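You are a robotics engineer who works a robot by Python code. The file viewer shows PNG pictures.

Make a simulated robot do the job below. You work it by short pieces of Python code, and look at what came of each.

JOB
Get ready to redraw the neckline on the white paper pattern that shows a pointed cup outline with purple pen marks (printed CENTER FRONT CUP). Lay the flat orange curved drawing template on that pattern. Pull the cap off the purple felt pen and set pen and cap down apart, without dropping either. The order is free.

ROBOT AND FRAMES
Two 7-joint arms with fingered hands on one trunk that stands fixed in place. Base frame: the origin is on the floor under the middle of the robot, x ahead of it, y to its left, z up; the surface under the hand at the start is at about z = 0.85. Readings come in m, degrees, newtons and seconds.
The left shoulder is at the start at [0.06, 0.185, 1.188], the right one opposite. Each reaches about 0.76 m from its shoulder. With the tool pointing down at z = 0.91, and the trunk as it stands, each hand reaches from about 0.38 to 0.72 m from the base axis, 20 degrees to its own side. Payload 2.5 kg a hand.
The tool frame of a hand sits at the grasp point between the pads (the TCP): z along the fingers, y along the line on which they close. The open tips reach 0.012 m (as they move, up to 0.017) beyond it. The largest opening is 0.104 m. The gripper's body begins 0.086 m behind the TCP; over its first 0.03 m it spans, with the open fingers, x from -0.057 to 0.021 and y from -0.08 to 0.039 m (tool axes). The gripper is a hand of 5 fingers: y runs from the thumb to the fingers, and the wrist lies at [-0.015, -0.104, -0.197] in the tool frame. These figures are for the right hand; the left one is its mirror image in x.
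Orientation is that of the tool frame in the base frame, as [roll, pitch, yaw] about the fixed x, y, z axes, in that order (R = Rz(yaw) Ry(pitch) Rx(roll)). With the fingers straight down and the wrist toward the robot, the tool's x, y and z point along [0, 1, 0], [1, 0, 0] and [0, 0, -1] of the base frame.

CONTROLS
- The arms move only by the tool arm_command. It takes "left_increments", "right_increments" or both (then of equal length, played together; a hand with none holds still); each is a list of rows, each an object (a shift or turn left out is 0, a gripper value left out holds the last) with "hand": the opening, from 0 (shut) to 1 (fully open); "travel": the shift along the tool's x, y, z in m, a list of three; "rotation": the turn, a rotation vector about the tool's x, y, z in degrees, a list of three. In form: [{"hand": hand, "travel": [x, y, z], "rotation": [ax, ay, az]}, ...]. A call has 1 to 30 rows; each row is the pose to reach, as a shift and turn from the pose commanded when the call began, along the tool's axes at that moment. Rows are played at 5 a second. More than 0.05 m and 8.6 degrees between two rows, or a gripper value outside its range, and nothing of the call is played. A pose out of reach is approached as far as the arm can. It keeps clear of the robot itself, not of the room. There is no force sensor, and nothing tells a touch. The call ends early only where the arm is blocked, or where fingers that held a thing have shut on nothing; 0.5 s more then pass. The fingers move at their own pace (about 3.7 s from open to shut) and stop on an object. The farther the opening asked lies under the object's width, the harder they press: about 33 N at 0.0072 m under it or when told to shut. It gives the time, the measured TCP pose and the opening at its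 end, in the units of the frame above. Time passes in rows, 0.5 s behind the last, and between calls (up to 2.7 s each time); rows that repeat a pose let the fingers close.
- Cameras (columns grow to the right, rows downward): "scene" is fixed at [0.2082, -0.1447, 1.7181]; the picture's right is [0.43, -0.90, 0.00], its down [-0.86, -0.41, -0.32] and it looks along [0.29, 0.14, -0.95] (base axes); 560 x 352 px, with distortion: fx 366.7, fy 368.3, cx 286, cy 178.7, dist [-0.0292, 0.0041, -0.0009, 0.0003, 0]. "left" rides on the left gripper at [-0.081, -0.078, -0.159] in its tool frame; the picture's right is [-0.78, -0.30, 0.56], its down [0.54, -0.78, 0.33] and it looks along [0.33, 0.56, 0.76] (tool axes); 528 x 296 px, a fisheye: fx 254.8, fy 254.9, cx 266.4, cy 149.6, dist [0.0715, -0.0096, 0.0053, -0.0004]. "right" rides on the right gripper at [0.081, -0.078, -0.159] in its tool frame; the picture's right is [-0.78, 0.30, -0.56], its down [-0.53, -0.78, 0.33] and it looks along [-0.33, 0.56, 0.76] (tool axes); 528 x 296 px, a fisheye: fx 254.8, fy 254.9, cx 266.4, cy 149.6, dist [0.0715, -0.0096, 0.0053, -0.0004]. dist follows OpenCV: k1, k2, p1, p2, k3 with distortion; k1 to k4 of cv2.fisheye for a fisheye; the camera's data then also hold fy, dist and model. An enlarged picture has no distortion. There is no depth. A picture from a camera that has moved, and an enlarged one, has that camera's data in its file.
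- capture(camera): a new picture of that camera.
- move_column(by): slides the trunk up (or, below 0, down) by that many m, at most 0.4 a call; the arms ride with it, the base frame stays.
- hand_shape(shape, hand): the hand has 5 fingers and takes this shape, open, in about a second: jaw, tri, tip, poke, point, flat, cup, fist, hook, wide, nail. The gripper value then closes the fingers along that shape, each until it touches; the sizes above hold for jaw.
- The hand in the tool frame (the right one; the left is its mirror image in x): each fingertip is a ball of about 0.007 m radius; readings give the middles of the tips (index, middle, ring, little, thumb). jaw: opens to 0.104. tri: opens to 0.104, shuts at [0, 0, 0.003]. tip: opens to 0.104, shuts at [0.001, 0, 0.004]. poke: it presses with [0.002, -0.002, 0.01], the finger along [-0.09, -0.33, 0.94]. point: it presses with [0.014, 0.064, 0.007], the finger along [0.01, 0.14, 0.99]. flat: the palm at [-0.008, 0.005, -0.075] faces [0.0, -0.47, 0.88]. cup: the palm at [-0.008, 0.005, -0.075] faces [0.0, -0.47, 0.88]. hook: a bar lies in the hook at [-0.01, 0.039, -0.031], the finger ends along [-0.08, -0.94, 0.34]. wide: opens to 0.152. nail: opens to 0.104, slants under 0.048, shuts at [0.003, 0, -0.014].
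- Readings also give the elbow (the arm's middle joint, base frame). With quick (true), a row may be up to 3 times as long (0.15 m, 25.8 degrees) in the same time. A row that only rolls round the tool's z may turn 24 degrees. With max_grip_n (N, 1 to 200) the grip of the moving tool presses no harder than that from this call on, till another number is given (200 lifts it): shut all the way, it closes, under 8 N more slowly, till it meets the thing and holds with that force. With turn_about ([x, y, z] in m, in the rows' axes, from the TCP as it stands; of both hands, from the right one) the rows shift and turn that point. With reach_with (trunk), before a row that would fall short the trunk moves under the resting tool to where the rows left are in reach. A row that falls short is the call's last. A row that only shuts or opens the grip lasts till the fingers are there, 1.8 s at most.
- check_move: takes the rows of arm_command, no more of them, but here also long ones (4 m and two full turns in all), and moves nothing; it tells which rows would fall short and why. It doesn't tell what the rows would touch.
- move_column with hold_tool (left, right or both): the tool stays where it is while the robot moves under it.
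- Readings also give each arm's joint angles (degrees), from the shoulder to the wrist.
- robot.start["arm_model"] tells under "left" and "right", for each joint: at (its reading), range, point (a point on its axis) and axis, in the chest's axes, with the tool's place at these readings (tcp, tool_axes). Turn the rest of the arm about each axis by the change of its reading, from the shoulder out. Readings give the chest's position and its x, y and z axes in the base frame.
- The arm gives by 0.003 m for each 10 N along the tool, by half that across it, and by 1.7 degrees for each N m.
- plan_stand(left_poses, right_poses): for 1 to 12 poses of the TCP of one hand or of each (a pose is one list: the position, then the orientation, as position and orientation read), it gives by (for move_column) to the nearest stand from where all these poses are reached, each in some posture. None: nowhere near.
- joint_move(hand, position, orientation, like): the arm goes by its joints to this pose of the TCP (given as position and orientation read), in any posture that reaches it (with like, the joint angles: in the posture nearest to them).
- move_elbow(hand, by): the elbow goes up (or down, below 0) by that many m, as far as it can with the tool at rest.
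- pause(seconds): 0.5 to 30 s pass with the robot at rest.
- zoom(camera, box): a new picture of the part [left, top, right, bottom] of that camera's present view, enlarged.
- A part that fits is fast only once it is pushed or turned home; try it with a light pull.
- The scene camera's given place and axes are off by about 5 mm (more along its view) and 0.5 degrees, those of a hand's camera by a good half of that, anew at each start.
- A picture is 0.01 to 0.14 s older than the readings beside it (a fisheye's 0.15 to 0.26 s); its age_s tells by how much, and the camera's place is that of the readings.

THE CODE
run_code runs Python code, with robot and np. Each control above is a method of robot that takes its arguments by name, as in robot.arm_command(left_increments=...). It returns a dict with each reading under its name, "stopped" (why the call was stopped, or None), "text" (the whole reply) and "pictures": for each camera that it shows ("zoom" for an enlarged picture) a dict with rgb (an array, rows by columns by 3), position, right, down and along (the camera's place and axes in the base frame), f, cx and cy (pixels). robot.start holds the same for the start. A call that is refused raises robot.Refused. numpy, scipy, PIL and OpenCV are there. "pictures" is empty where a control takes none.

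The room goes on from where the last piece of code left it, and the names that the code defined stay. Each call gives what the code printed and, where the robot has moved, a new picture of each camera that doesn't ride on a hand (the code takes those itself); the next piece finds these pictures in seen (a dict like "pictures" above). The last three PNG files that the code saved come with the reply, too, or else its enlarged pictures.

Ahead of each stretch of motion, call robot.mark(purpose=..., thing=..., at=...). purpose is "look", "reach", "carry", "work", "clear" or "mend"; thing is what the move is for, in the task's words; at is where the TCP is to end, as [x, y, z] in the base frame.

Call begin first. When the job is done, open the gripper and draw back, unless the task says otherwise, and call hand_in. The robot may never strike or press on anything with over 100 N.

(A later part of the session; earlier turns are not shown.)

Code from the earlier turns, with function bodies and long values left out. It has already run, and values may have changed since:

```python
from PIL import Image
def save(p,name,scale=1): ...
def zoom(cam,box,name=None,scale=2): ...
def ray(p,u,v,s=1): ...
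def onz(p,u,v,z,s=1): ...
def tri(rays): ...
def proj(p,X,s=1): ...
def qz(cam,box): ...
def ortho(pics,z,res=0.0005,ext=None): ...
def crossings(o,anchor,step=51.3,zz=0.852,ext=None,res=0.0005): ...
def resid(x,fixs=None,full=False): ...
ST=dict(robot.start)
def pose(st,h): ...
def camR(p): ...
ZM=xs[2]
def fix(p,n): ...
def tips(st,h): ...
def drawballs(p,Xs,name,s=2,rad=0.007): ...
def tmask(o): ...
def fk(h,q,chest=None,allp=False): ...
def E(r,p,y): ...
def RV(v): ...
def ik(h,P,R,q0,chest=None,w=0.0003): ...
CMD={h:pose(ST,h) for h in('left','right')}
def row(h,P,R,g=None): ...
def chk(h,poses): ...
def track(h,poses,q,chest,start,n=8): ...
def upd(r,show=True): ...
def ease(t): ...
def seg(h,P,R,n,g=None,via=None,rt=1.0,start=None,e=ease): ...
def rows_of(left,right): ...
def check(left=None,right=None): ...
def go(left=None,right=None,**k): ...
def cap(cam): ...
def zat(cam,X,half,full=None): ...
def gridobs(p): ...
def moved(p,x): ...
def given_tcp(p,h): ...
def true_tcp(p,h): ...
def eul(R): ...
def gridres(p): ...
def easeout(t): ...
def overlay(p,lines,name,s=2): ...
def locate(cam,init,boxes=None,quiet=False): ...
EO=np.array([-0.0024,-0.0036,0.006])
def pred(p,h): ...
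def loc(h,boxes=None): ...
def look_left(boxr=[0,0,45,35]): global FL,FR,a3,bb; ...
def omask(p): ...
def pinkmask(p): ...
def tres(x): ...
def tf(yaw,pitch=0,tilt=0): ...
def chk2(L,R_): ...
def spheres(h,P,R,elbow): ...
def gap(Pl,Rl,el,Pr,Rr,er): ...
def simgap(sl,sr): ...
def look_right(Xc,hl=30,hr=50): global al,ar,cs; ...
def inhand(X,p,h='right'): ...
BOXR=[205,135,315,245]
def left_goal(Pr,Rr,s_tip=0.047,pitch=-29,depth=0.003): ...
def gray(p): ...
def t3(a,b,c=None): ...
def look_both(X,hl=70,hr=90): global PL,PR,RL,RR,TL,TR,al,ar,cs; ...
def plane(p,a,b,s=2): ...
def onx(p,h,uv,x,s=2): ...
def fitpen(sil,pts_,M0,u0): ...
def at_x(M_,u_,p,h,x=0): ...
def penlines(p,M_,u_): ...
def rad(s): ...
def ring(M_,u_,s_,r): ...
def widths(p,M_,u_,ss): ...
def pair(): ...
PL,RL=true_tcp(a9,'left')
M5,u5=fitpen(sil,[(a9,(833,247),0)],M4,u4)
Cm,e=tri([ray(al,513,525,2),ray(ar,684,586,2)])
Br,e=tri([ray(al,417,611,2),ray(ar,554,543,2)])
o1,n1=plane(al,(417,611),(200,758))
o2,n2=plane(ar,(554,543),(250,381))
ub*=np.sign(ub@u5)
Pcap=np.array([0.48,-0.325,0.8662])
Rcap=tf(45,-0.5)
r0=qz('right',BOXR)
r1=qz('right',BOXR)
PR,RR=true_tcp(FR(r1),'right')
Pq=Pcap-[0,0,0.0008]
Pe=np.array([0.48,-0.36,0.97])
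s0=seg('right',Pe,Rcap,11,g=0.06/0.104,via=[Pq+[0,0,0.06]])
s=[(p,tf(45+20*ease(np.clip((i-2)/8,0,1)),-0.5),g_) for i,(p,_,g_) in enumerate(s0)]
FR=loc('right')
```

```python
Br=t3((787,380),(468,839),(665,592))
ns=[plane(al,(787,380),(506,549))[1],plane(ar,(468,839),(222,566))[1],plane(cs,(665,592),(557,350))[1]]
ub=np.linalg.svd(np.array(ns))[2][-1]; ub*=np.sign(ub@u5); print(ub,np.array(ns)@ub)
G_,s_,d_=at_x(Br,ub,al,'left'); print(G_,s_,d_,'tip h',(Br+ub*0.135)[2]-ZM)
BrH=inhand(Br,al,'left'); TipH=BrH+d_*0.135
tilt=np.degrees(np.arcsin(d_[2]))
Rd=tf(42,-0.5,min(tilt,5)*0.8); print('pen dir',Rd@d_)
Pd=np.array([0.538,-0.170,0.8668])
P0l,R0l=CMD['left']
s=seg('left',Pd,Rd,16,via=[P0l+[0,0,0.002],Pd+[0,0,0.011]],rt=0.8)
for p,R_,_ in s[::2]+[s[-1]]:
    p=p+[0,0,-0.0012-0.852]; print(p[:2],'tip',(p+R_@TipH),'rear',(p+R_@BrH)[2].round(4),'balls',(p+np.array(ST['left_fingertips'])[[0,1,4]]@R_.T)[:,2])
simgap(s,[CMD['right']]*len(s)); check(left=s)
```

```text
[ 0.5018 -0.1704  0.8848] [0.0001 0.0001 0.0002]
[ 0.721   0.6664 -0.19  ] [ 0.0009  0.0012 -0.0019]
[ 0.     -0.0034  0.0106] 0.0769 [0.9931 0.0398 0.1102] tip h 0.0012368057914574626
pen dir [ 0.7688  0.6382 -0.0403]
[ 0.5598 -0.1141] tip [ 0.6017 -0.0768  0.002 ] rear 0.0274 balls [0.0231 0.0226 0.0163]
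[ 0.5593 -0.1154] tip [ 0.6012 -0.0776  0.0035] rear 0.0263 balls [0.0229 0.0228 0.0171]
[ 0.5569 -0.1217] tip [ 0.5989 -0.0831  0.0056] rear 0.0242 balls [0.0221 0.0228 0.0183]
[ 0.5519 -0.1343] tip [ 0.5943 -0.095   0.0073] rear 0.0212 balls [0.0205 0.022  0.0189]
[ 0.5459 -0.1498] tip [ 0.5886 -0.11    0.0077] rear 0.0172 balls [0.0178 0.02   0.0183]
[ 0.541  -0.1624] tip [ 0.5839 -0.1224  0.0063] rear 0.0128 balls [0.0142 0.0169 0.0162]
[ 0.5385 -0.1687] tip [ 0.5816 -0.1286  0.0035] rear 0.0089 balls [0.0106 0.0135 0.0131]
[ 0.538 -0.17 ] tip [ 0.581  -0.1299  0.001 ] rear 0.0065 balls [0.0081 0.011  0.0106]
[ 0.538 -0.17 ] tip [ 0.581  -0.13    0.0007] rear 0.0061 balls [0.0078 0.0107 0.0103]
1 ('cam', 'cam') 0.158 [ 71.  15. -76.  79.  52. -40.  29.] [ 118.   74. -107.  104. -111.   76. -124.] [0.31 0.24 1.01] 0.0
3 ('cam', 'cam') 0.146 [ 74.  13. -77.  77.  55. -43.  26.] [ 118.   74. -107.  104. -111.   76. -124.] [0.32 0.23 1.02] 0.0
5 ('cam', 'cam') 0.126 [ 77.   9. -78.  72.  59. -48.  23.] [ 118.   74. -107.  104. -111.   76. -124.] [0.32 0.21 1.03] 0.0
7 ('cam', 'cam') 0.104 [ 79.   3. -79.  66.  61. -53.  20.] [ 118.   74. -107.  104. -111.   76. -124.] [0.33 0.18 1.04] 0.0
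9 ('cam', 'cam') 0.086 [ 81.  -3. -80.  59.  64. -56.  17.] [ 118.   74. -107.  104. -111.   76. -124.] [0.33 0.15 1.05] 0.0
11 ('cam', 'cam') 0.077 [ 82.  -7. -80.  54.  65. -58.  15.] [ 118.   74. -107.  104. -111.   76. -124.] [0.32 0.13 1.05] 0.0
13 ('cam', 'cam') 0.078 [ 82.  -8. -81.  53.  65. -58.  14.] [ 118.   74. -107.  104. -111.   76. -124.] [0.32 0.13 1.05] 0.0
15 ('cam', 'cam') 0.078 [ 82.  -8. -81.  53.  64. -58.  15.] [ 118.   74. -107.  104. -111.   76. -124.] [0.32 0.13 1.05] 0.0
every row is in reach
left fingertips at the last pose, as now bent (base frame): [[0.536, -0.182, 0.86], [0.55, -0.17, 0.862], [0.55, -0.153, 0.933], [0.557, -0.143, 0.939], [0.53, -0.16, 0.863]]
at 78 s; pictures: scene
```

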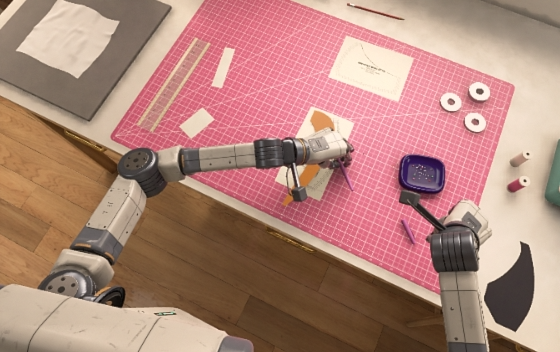

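```python
Rd=tf(42,-0.5,6.2); Pd=np.array([0.538,-0.170,0.8682])
s=seg('left',Pd,Rd,18,via=[P0l+[0,0,-0.003],Pd+[0,0,0.005]],rt=0.65)
for p,R_,_ in s[::2]+[s[-1]]:
    p=p+[0,0,-0.0012-0.852]; print(p[:2],'tip',(p+R_@TipH),'rear',(p+R_@BrH)[2].round(4),'balls',(p+np.array(ST['left_fingertips'])[[0,1,4]]@R_.T)[:,2])
robot.mark(purpose='carry',thing='purple felt pen',at=Pd.tolist())
if check(left=s): go(left=s)
FL=loc('left');FR=loc('right'); look_both(Pd+EO+[-0.005,-0.005,-0.008],110,75)
```

```text
[ 0.5598 -0.1141] tip [ 0.6017 -0.0767  0.0019] rear 0.0271 balls [0.023  0.0224 0.0161]
[ 0.5595 -0.1149] tip [ 0.6015 -0.0769  0.0029] rear 0.0244 balls [0.0216 0.0217 0.0161]
[ 0.5578 -0.1193] tip [ 0.6    -0.0802  0.0046] rear 0.0201 balls [0.0194 0.0205 0.0162]
[ 0.5541 -0.1288] tip [ 0.5967 -0.089   0.0065] rear 0.0155 balls [0.017  0.0192 0.0163]
[ 0.5489 -0.142 ] tip [ 0.592  -0.1018  0.0079] rear 0.0115 balls [0.0147 0.0178 0.0162]
[ 0.5437 -0.1553] tip [ 0.5871 -0.1149  0.0081] rear 0.0086 balls [0.0128 0.0163 0.0155]
[ 0.54   -0.1648] tip [ 0.5834 -0.1244  0.0068] rear 0.007 balls [0.0113 0.0148 0.0141]
[ 0.5383 -0.1691] tip [ 0.5817 -0.1288  0.0054] rear 0.0056 balls [0.0099 0.0135 0.0127]
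[ 0.538 -0.17 ] tip [ 0.5814 -0.1296  0.0045] rear 0.0047 balls [0.009  0.0125 0.0118]
[ 0.538 -0.17 ] tip [ 0.5814 -0.1296  0.0043] rear 0.0046 balls [0.0088 0.0124 0.0117]
every row is in reach
left fingertips at the last pose, as now bent (base frame): [[0.537, -0.181, 0.861], [0.55, -0.169, 0.864], [0.548, -0.154, 0.935], [0.555, -0.145, 0.942], [0.53, -0.16, 0.864]]
time_s: 81.8
left_position: [0.5375, -0.1694, 0.8688]
left_orientation: [179.1, -6.3, 42.1]
left_grip_width: 0.0039
left_shape: tri
left_fingertips: [[-0.011, 0.0064, 0.0041], [0.0086, 0.0077, 0.0036], [0.0252, -0.0045, -0.0652], [0.0373, -0.0057, -0.0715], [-0.0003, -0.0122, 0.0036]]
left_joint angles: [85.4, -8.0, -87.0, 54.9, 67.2, -55.6, 18.0]
left_elbow: [0.3262, 0.1287, 1.0631]
right_position: [0.4801, -0.3604, 0.9713]
right_orientation: [179.7, 0.2, 64.8]
right_grip_width: 0.0576
right_shape: tri
right_fingertips: [[0.0077, 0.036, 0.0048], [-0.0074, 0.0367, 0.0038], [-0.0253, -0.0067, -0.0544], [-0.0358, -0.0078, -0.0611], [0.0, -0.0379, 0.0033]]
right_joint angles: [118.6, 73.4, -106.6, 103.7, -110.5, 77.2, -123.9]
right_elbow: [0.1476, -0.4382, 1.1237]
left joints allow a turn about the tool's z of: [30.0, -50.0]
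trunk travel left (down, up): [-0.483, 0.457]
chest position: [-0.0004, 0.0003, 1.0852]
chest axes: [[1.0, 0.0, 0.0], [0.0, 1.0, 0.0], [0.0, 0.0, 1.0]]
STOPPED None cmd [ 0.538  -0.17    0.8682] [ 0.48 -0.36  0.97]
left 52 shift mm [-1.0578 -1.7029  1.2454] deg [ 0.0036 -0.0488 -0.1157] res mm 0.017
right 142 shift mm [-0.9422  0.1382  0.0985] deg [-0.0497  0.0039 -0.083 ] res mm 0.024
right true [ 0.4807 -0.3611  0.971 ] [179.6588   0.2328  64.7211] left true [ 0.5377 -0.1699  0.8671] [179.1846  -6.262   42.1527]
at 82 s; pictures: scene, a.png, b.png, c.png
```

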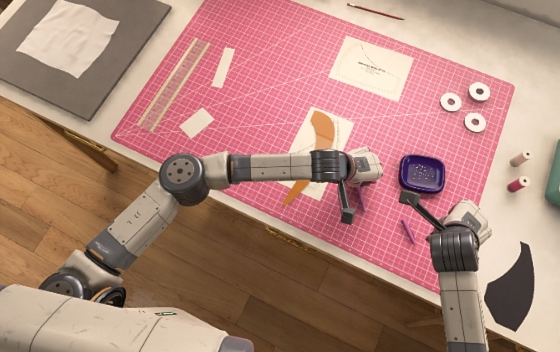

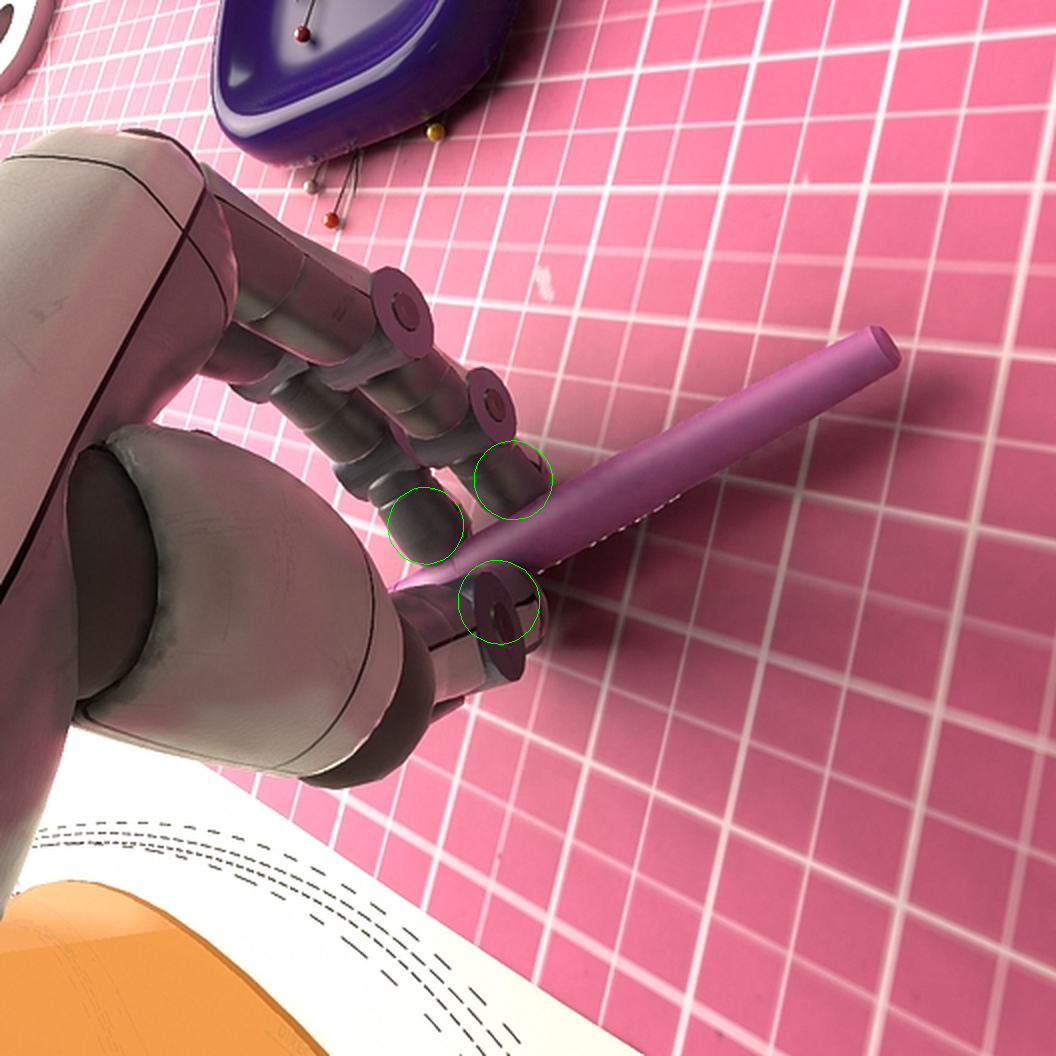

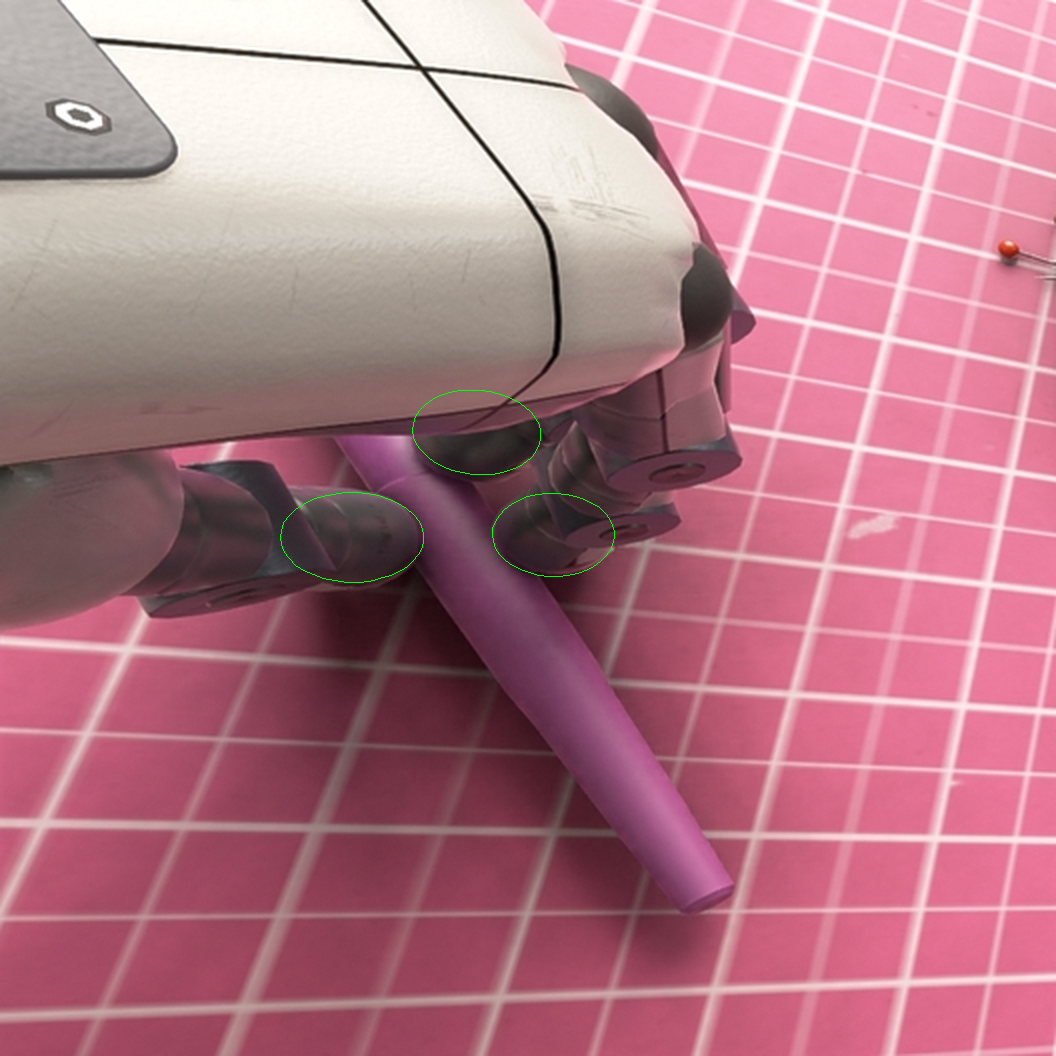

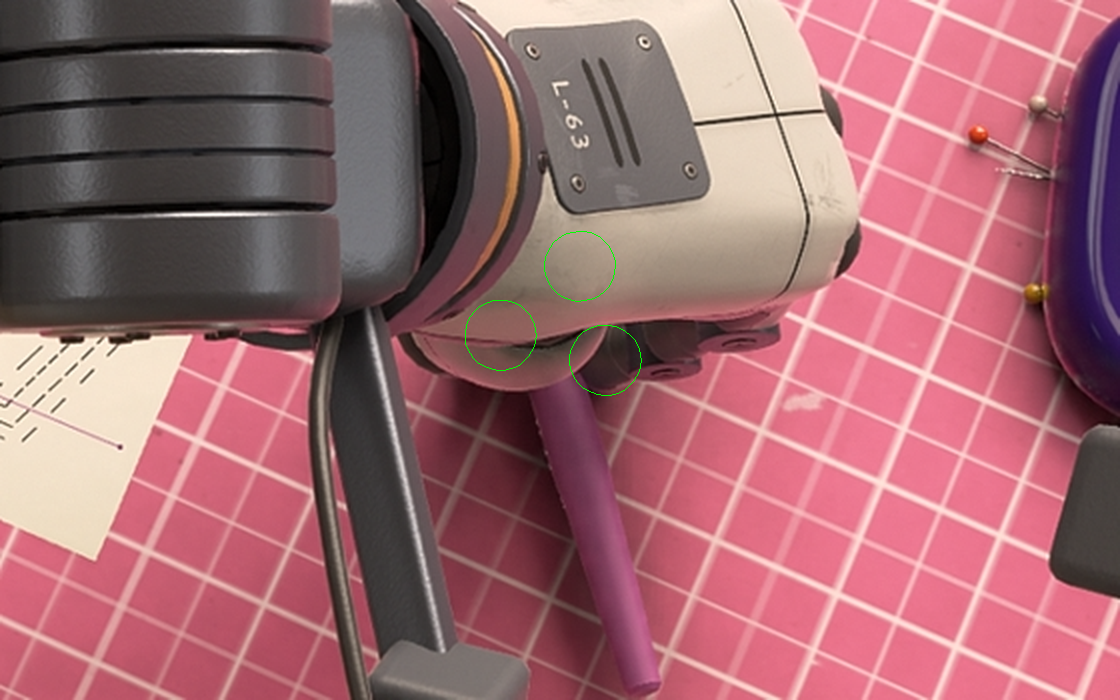

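```python
print(t3((888,347),(709,899),(647,688))[2]-ZM)
Pe=np.array([0.50,0.13,0.98])
robot.mark(purpose='clear',thing='purple felt pen',at=Pe.tolist())
go(left=[(Pd,Rd,w/0.104) for w in (0.009,0.0125,0.016,0.024)])
FL=loc('left');FR=loc('right'); look_both(Pd+EO+[-0.005,-0.005,-0.008],110,75)
```

```text
[ 0.4728 -0.2173  0.866 ] [0.0005 0.0003 0.0007]
0.008053013010498655
time_s: 83.8
left_position: [0.5376, -0.1693, 0.8689]
left_orientation: [179.1, -6.2, 42.1]
left_grip_width: 0.0219
left_shape: tri
left_fingertips: [[-0.0095, 0.0186, 0.0036], [0.0099, 0.0193, 0.004], [0.0248, -0.0061, -0.0555], [0.0367, -0.0078, -0.0617], [-0.0002, -0.0203, 0.0029]]
left_joint angles: [85.4, -7.9, -87.0, 54.9, 67.2, -55.6, 18.0]
left_elbow: [0.3262, 0.1287, 1.0631]
right_position: [0.4801, -0.3604, 0.9714]
right_orientation: [179.7, 0.2, 64.8]
right_grip_width: 0.0576
right_shape: tri
right_fingertips: [[0.0077, 0.036, 0.0048], [-0.0074, 0.0367, 0.0038], [-0.0253, -0.0067, -0.0544], [-0.0358, -0.0078, -0.0611], [0.0, -0.0379, 0.0033]]
right_joint angles: [118.6, 73.4, -106.6, 103.7, -110.5, 77.2, -123.9]
right_elbow: [0.1476, -0.4382, 1.1237]
left joints allow a turn about the tool's z of: [30.0, -50.0]
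trunk travel left (down, up): [-0.483, 0.457]
chest position: [-0.0004, 0.0003, 1.0852]
chest axes: [[1.0, 0.0, 0.0], [0.0, 1.0, 0.0], [0.0, 0.0, 1.0]]
STOPPED None cmd [ 0.538  -0.17    0.8682] [ 0.48 -0.36  0.97]
left 49 shift mm [-1.0956 -1.551   1.2071] deg [-0.0019 -0.0364 -0.1215] res mm 0.021
right 143 shift mm [-0.959   0.0644  0.1387] deg [-0.0467  0.0109 -0.0849] res mm 0.025
right true [ 0.4807 -0.3611  0.971 ] [179.6571   0.2284  64.7134] left true [ 0.5377 -0.1698  0.8671] [179.1915  -6.2359  42.1579]
at 84 s; pictures: scene, a.png, b.png, c.png
```

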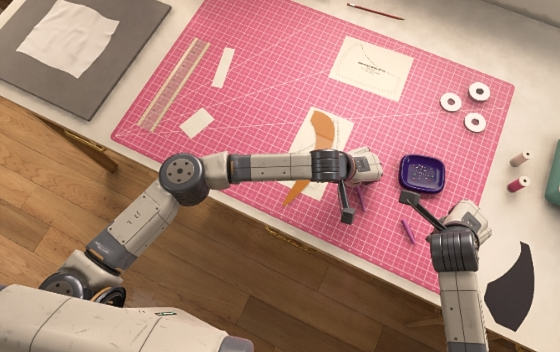

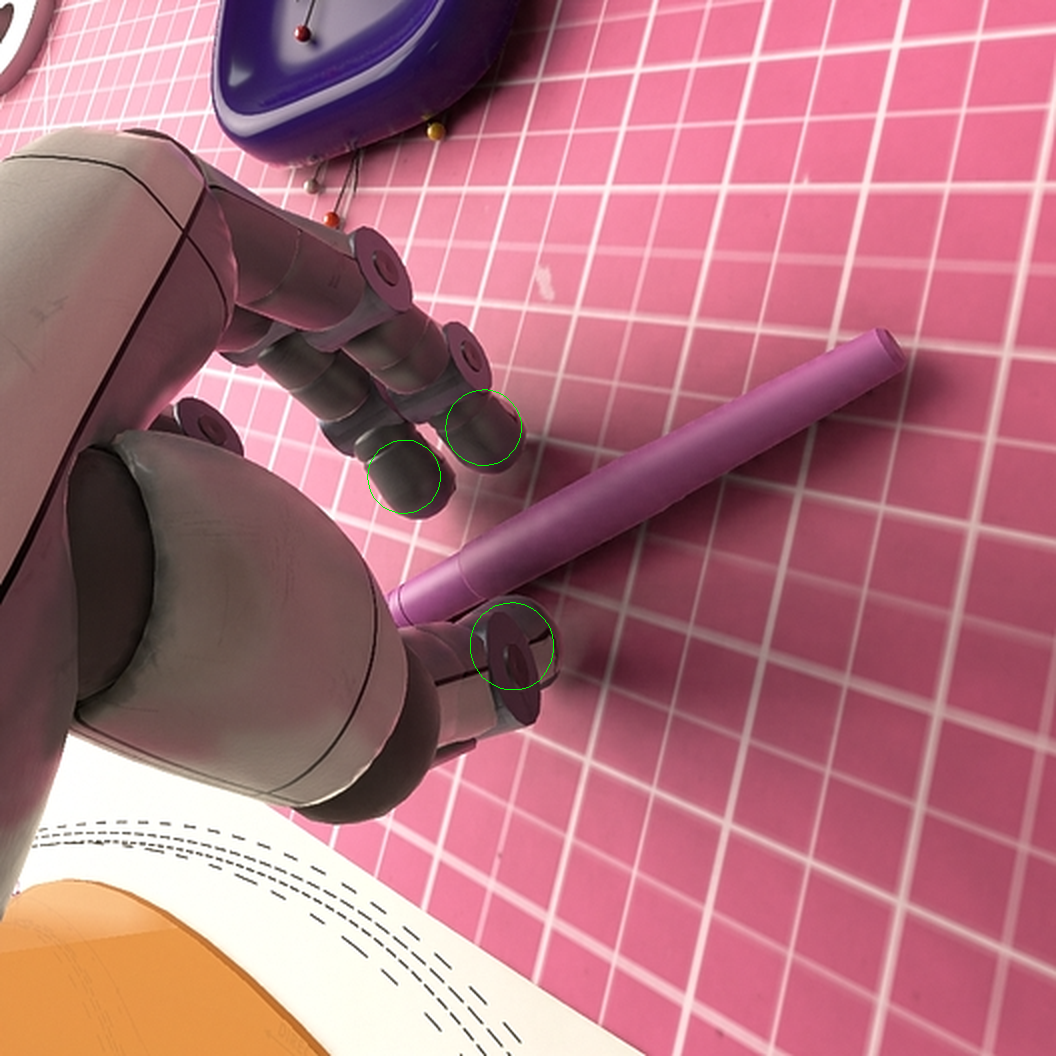

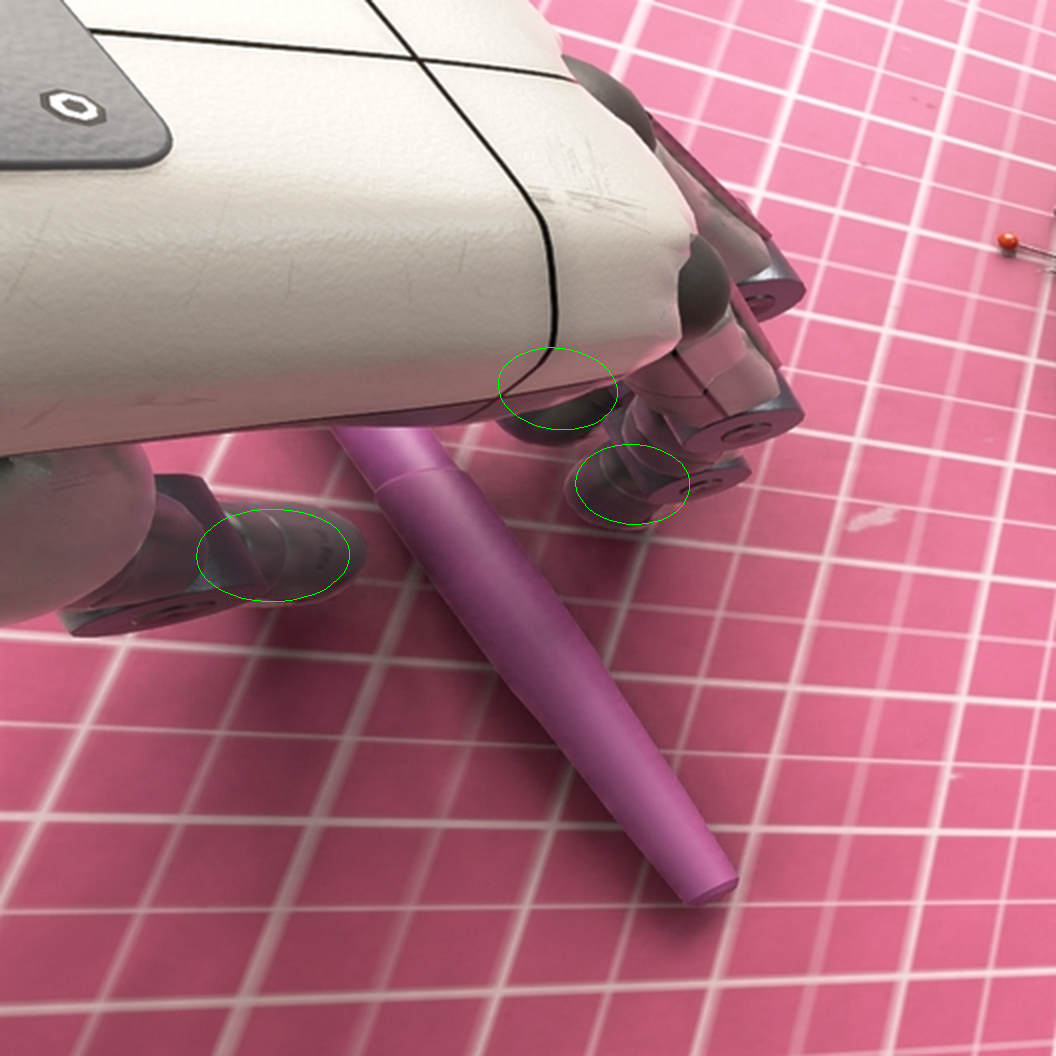

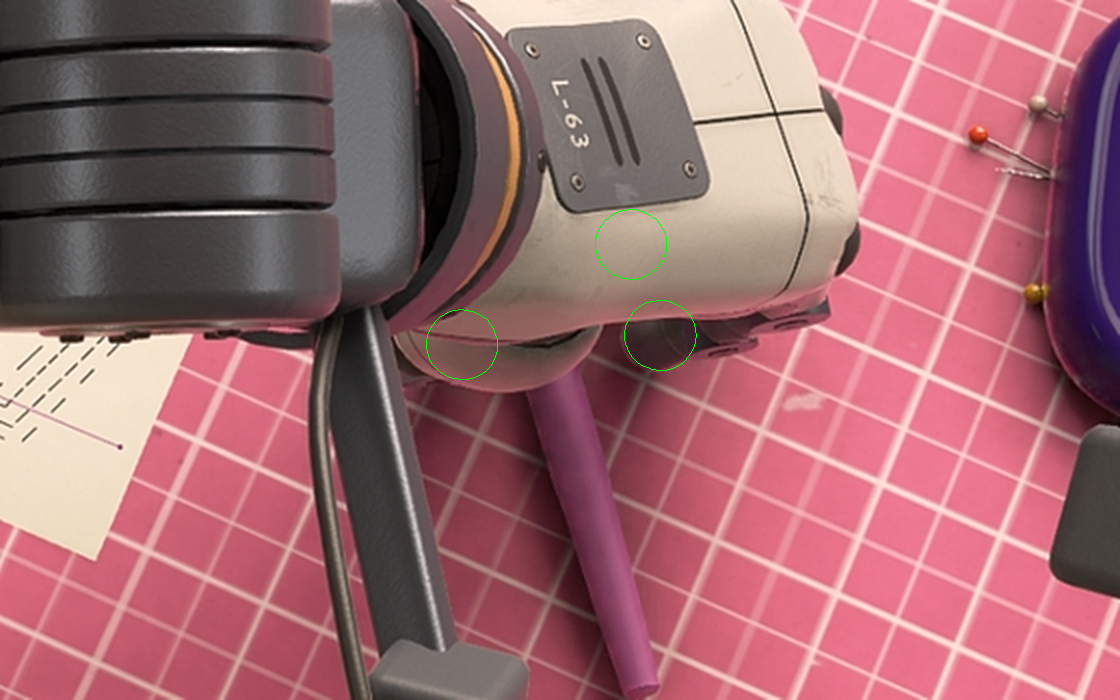

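```python
print(CMD['left'], Pd, Pe)
s=seg('left',Pe,tf(60),18,g=0.6,via=[Pd+np.array([0,0,0.07]),Pd+np.array([0,0,0.11])])
from scipy.spatial.transform import Rotation as Rot
for P,R,g in s:
    print(np.round(P,4), np.round(np.degrees(Rot.from_matrix(Rd.T@R).magnitude()),1), g)
```

```text
(array([ 0.538 , -0.17  ,  0.8682]), array([[ 0.7382,  0.6691,  0.0861],
       [ 0.6659, -0.7431,  0.0658],
       [ 0.108 ,  0.0087, -0.9941]])) [ 0.538  -0.17    0.8682] [0.5  0.13 0.98]
[ 0.538  -0.17    0.8701] 0.2 0.6
[ 0.538  -0.17    0.8753] 0.7 0.6
[ 0.538  -0.1699  0.8833] 1.4 0.6
[ 0.5379 -0.1694  0.8933] 2.4 0.6
[ 0.5377 -0.168   0.9046] 3.6 0.6
[ 0.5373 -0.1648  0.9165] 4.9 0.6
[ 0.5366 -0.1586  0.9283] 6.4 0.6
[ 0.5352 -0.1482  0.9395] 7.9 0.6
[ 0.5332 -0.1325  0.9497] 9.5 0.6
[ 0.5305 -0.1106  0.9584] 11.1 0.6
[ 0.5269 -0.0822  0.9656] 12.6 0.6
[ 0.5226 -0.0481  0.971 ] 14.1 0.6
[ 0.5177 -0.0097  0.975 ] 15.4 0.6
[0.5126 0.0302 0.9775] 16.6 0.6
[0.5078 0.0681 0.979 ] 17.6 0.6
[0.5038 0.1002 0.9797] 18.4 0.6
[0.501  0.122  0.9799] 18.8 0.6
[0.5  0.13 0.98] 19.0 0.6
at 84 s; pictures: none, as the robot has not moved
```

```python
s=[(P,R,(None if i<4 else 0.56)) for i,(P,R,g) in enumerate(s)]
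if check(left=s):
    r=go(left=s)
    z=zat('scene',[0.55,-0.15,ZM],120); save(z,'final_a.png',1)
```

```text
every row is in reach
left fingertips at the last pose, as now bent (base frame): [[0.511, 0.113, 0.975], [0.52, 0.129, 0.975], [0.505, 0.155, 1.035], [0.51, 0.165, 1.041], [0.482, 0.14, 0.976]]
time_s: 87.9
left_position: [0.4982, 0.1315, 0.9797]
left_orientation: [179.9, 0.5, 60.1]
left_grip_width: 0.0565
left_shape: tri
left_fingertips: [[-0.0089, 0.0361, 0.0042], [0.0095, 0.0351, 0.0036], [0.0248, -0.0061, -0.0555], [0.0367, -0.0078, -0.0617], [0.0015, -0.0365, 0.003]]
left_joint angles: [93.7, 50.6, -76.7, 101.4, 82.1, -70.9, 22.7]
left_elbow: [0.2429, 0.3825, 1.1049]
right_position: [0.481, -0.3598, 0.9708]
right_orientation: [179.7, 0.2, 64.8]
right_grip_width: 0.0576
right_shape: tri
right_fingertips: [[0.0077, 0.036, 0.0048], [-0.0074, 0.0367, 0.0038], [-0.0253, -0.0067, -0.0544], [-0.0358, -0.0078, -0.0611], [0.0, -0.0379, 0.0033]]
right_joint angles: [118.2, 73.6, -106.9, 103.9, -110.8, 76.7, -123.6]
right_elbow: [0.1499, -0.439, 1.1297]
left joints allow a turn about the tool's z of: [100.0, -150.0]
trunk travel left (down, up): [-0.483, 0.457]
chest position: [0.0009, 0.0003, 1.0886]
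chest axes: [[1.0, 0.0, -0.0001], [0.0, 1.0, 0.0001], [0.0001, -0.0001, 1.0]]
STOPPED None cmd [0.5  0.13 0.98] [ 0.48 -0.36  0.97]
at 88 s; pictures: scene, final_a.png
```

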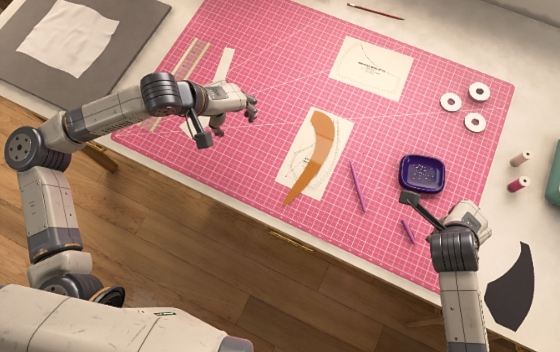

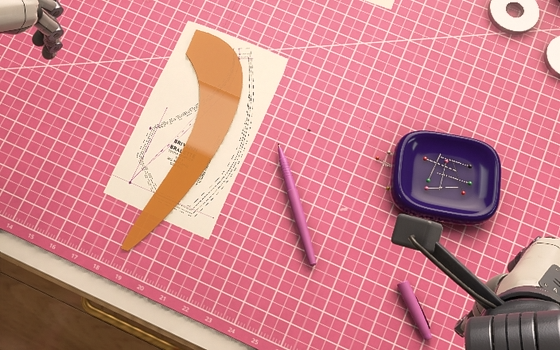

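```python
from PIL import Image
a=robot.start['pictures']['scene']['rgb']; b=cap('scene')['rgb']
Image.fromarray(np.vstack([a,b]).astype(np.uint8)).resize((1120,1408),Image.LANCZOS).save('final_cmp.png')
save(qz('scene',[255,100,425,210]),'final_b.png',2)
save(qz('scene',[330,150,470,250]),'final_c.png',2)
```

```text
at 88 s; pictures: final_cmp.png, final_b.png, final_c.png
```

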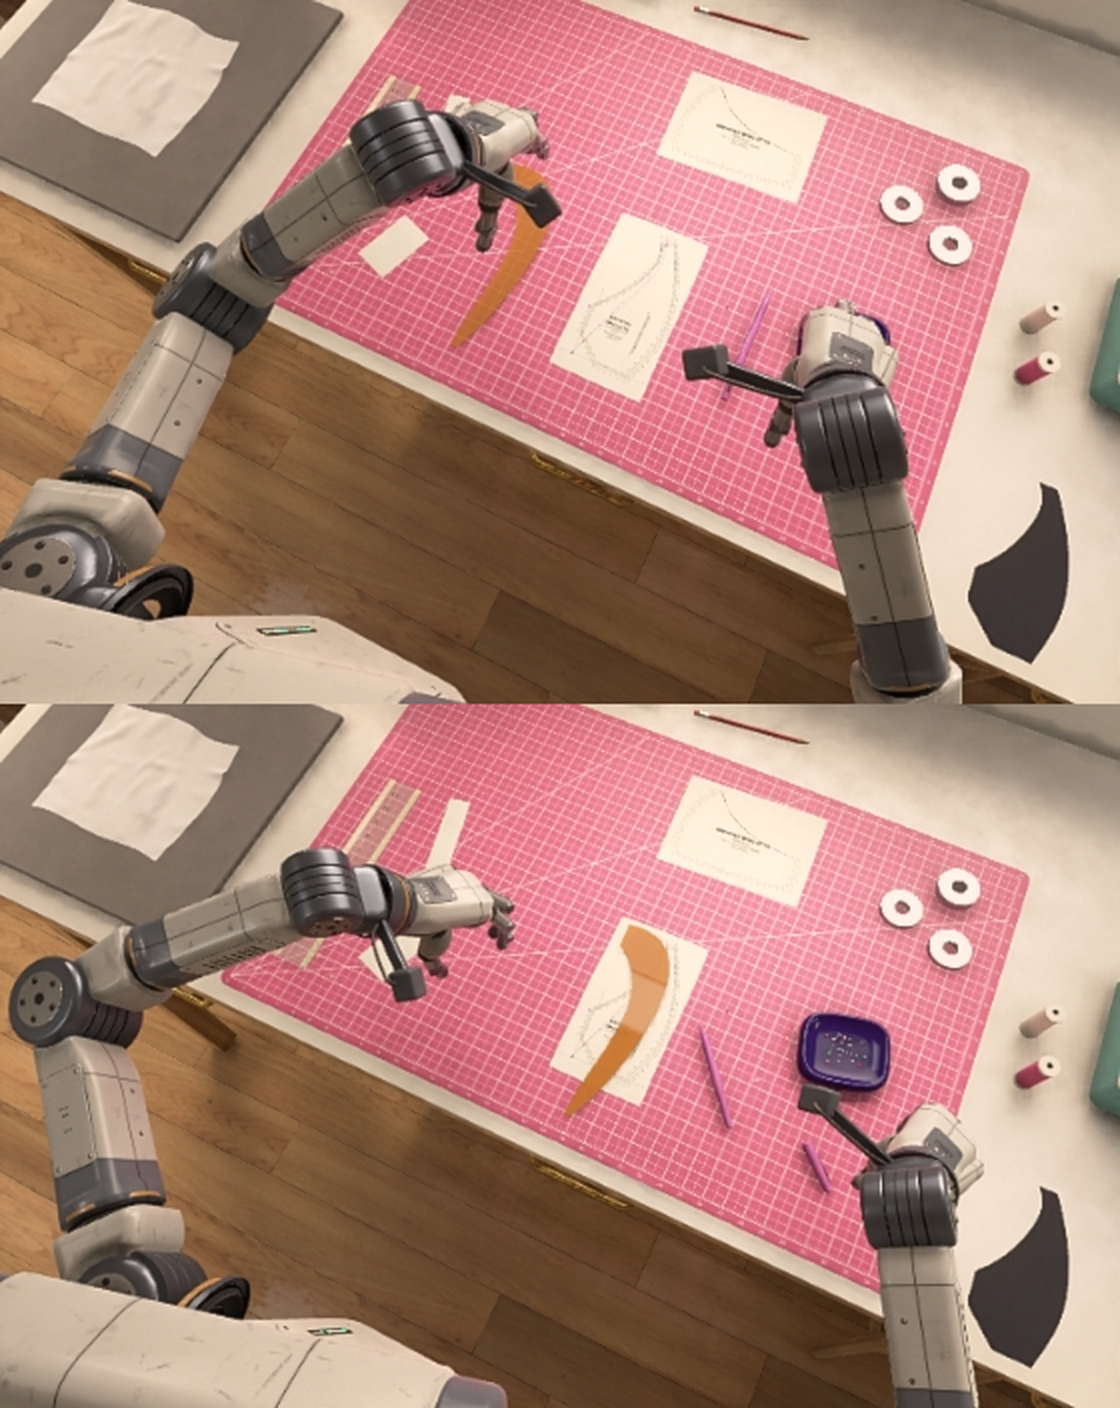

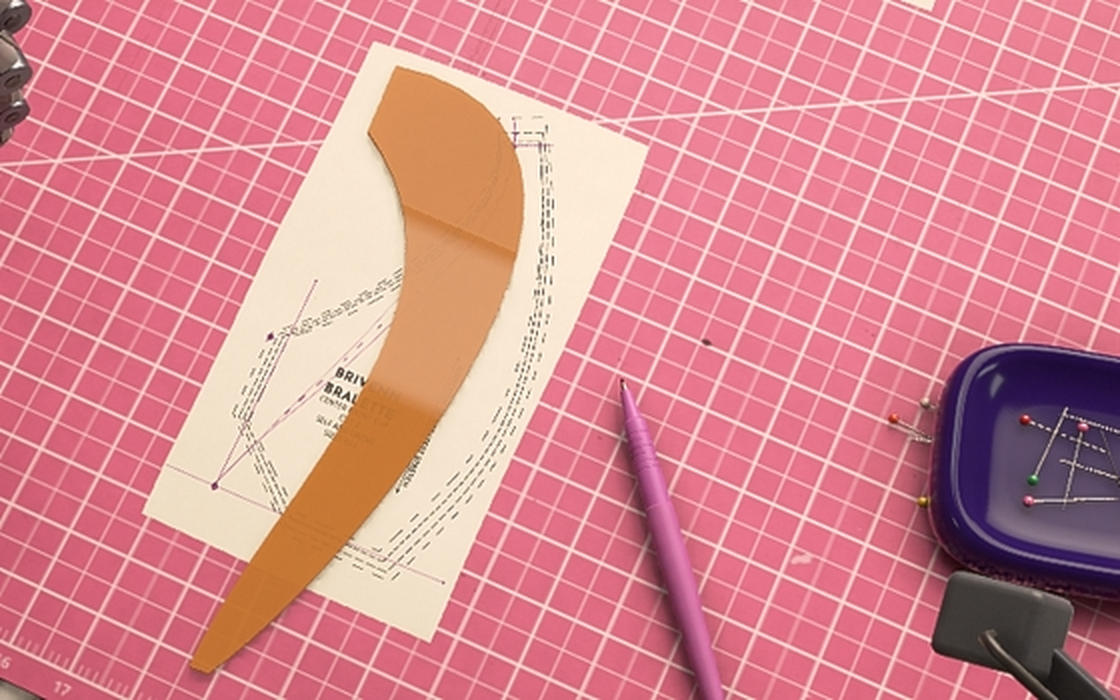

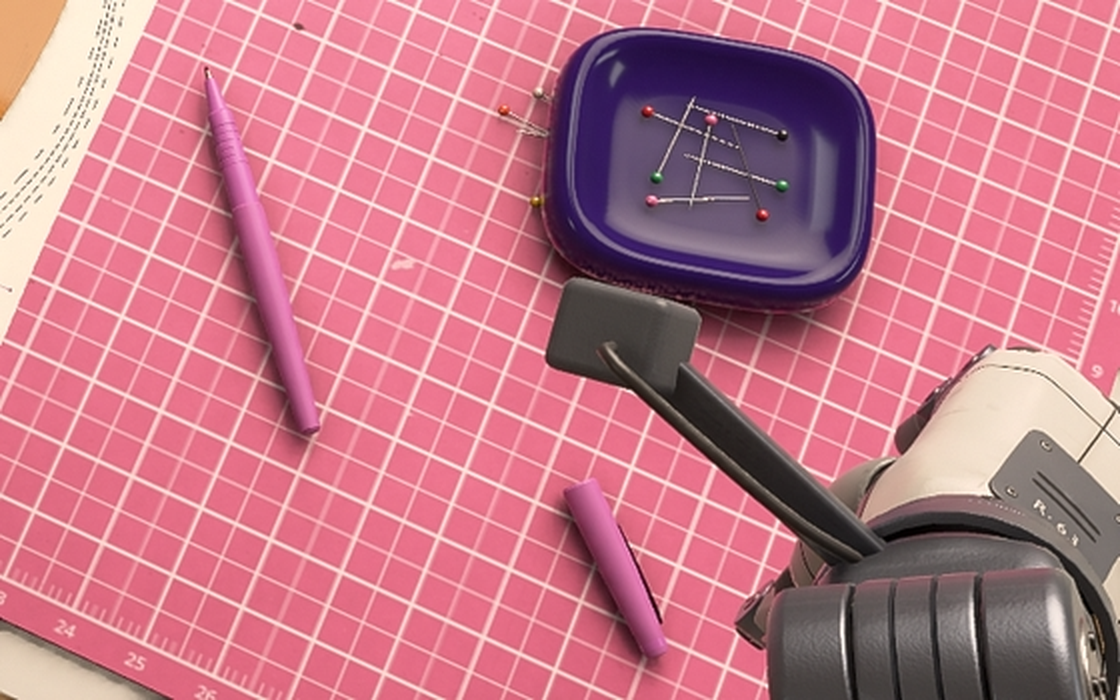

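Request:
hand_in()

```text
Handed in.
```

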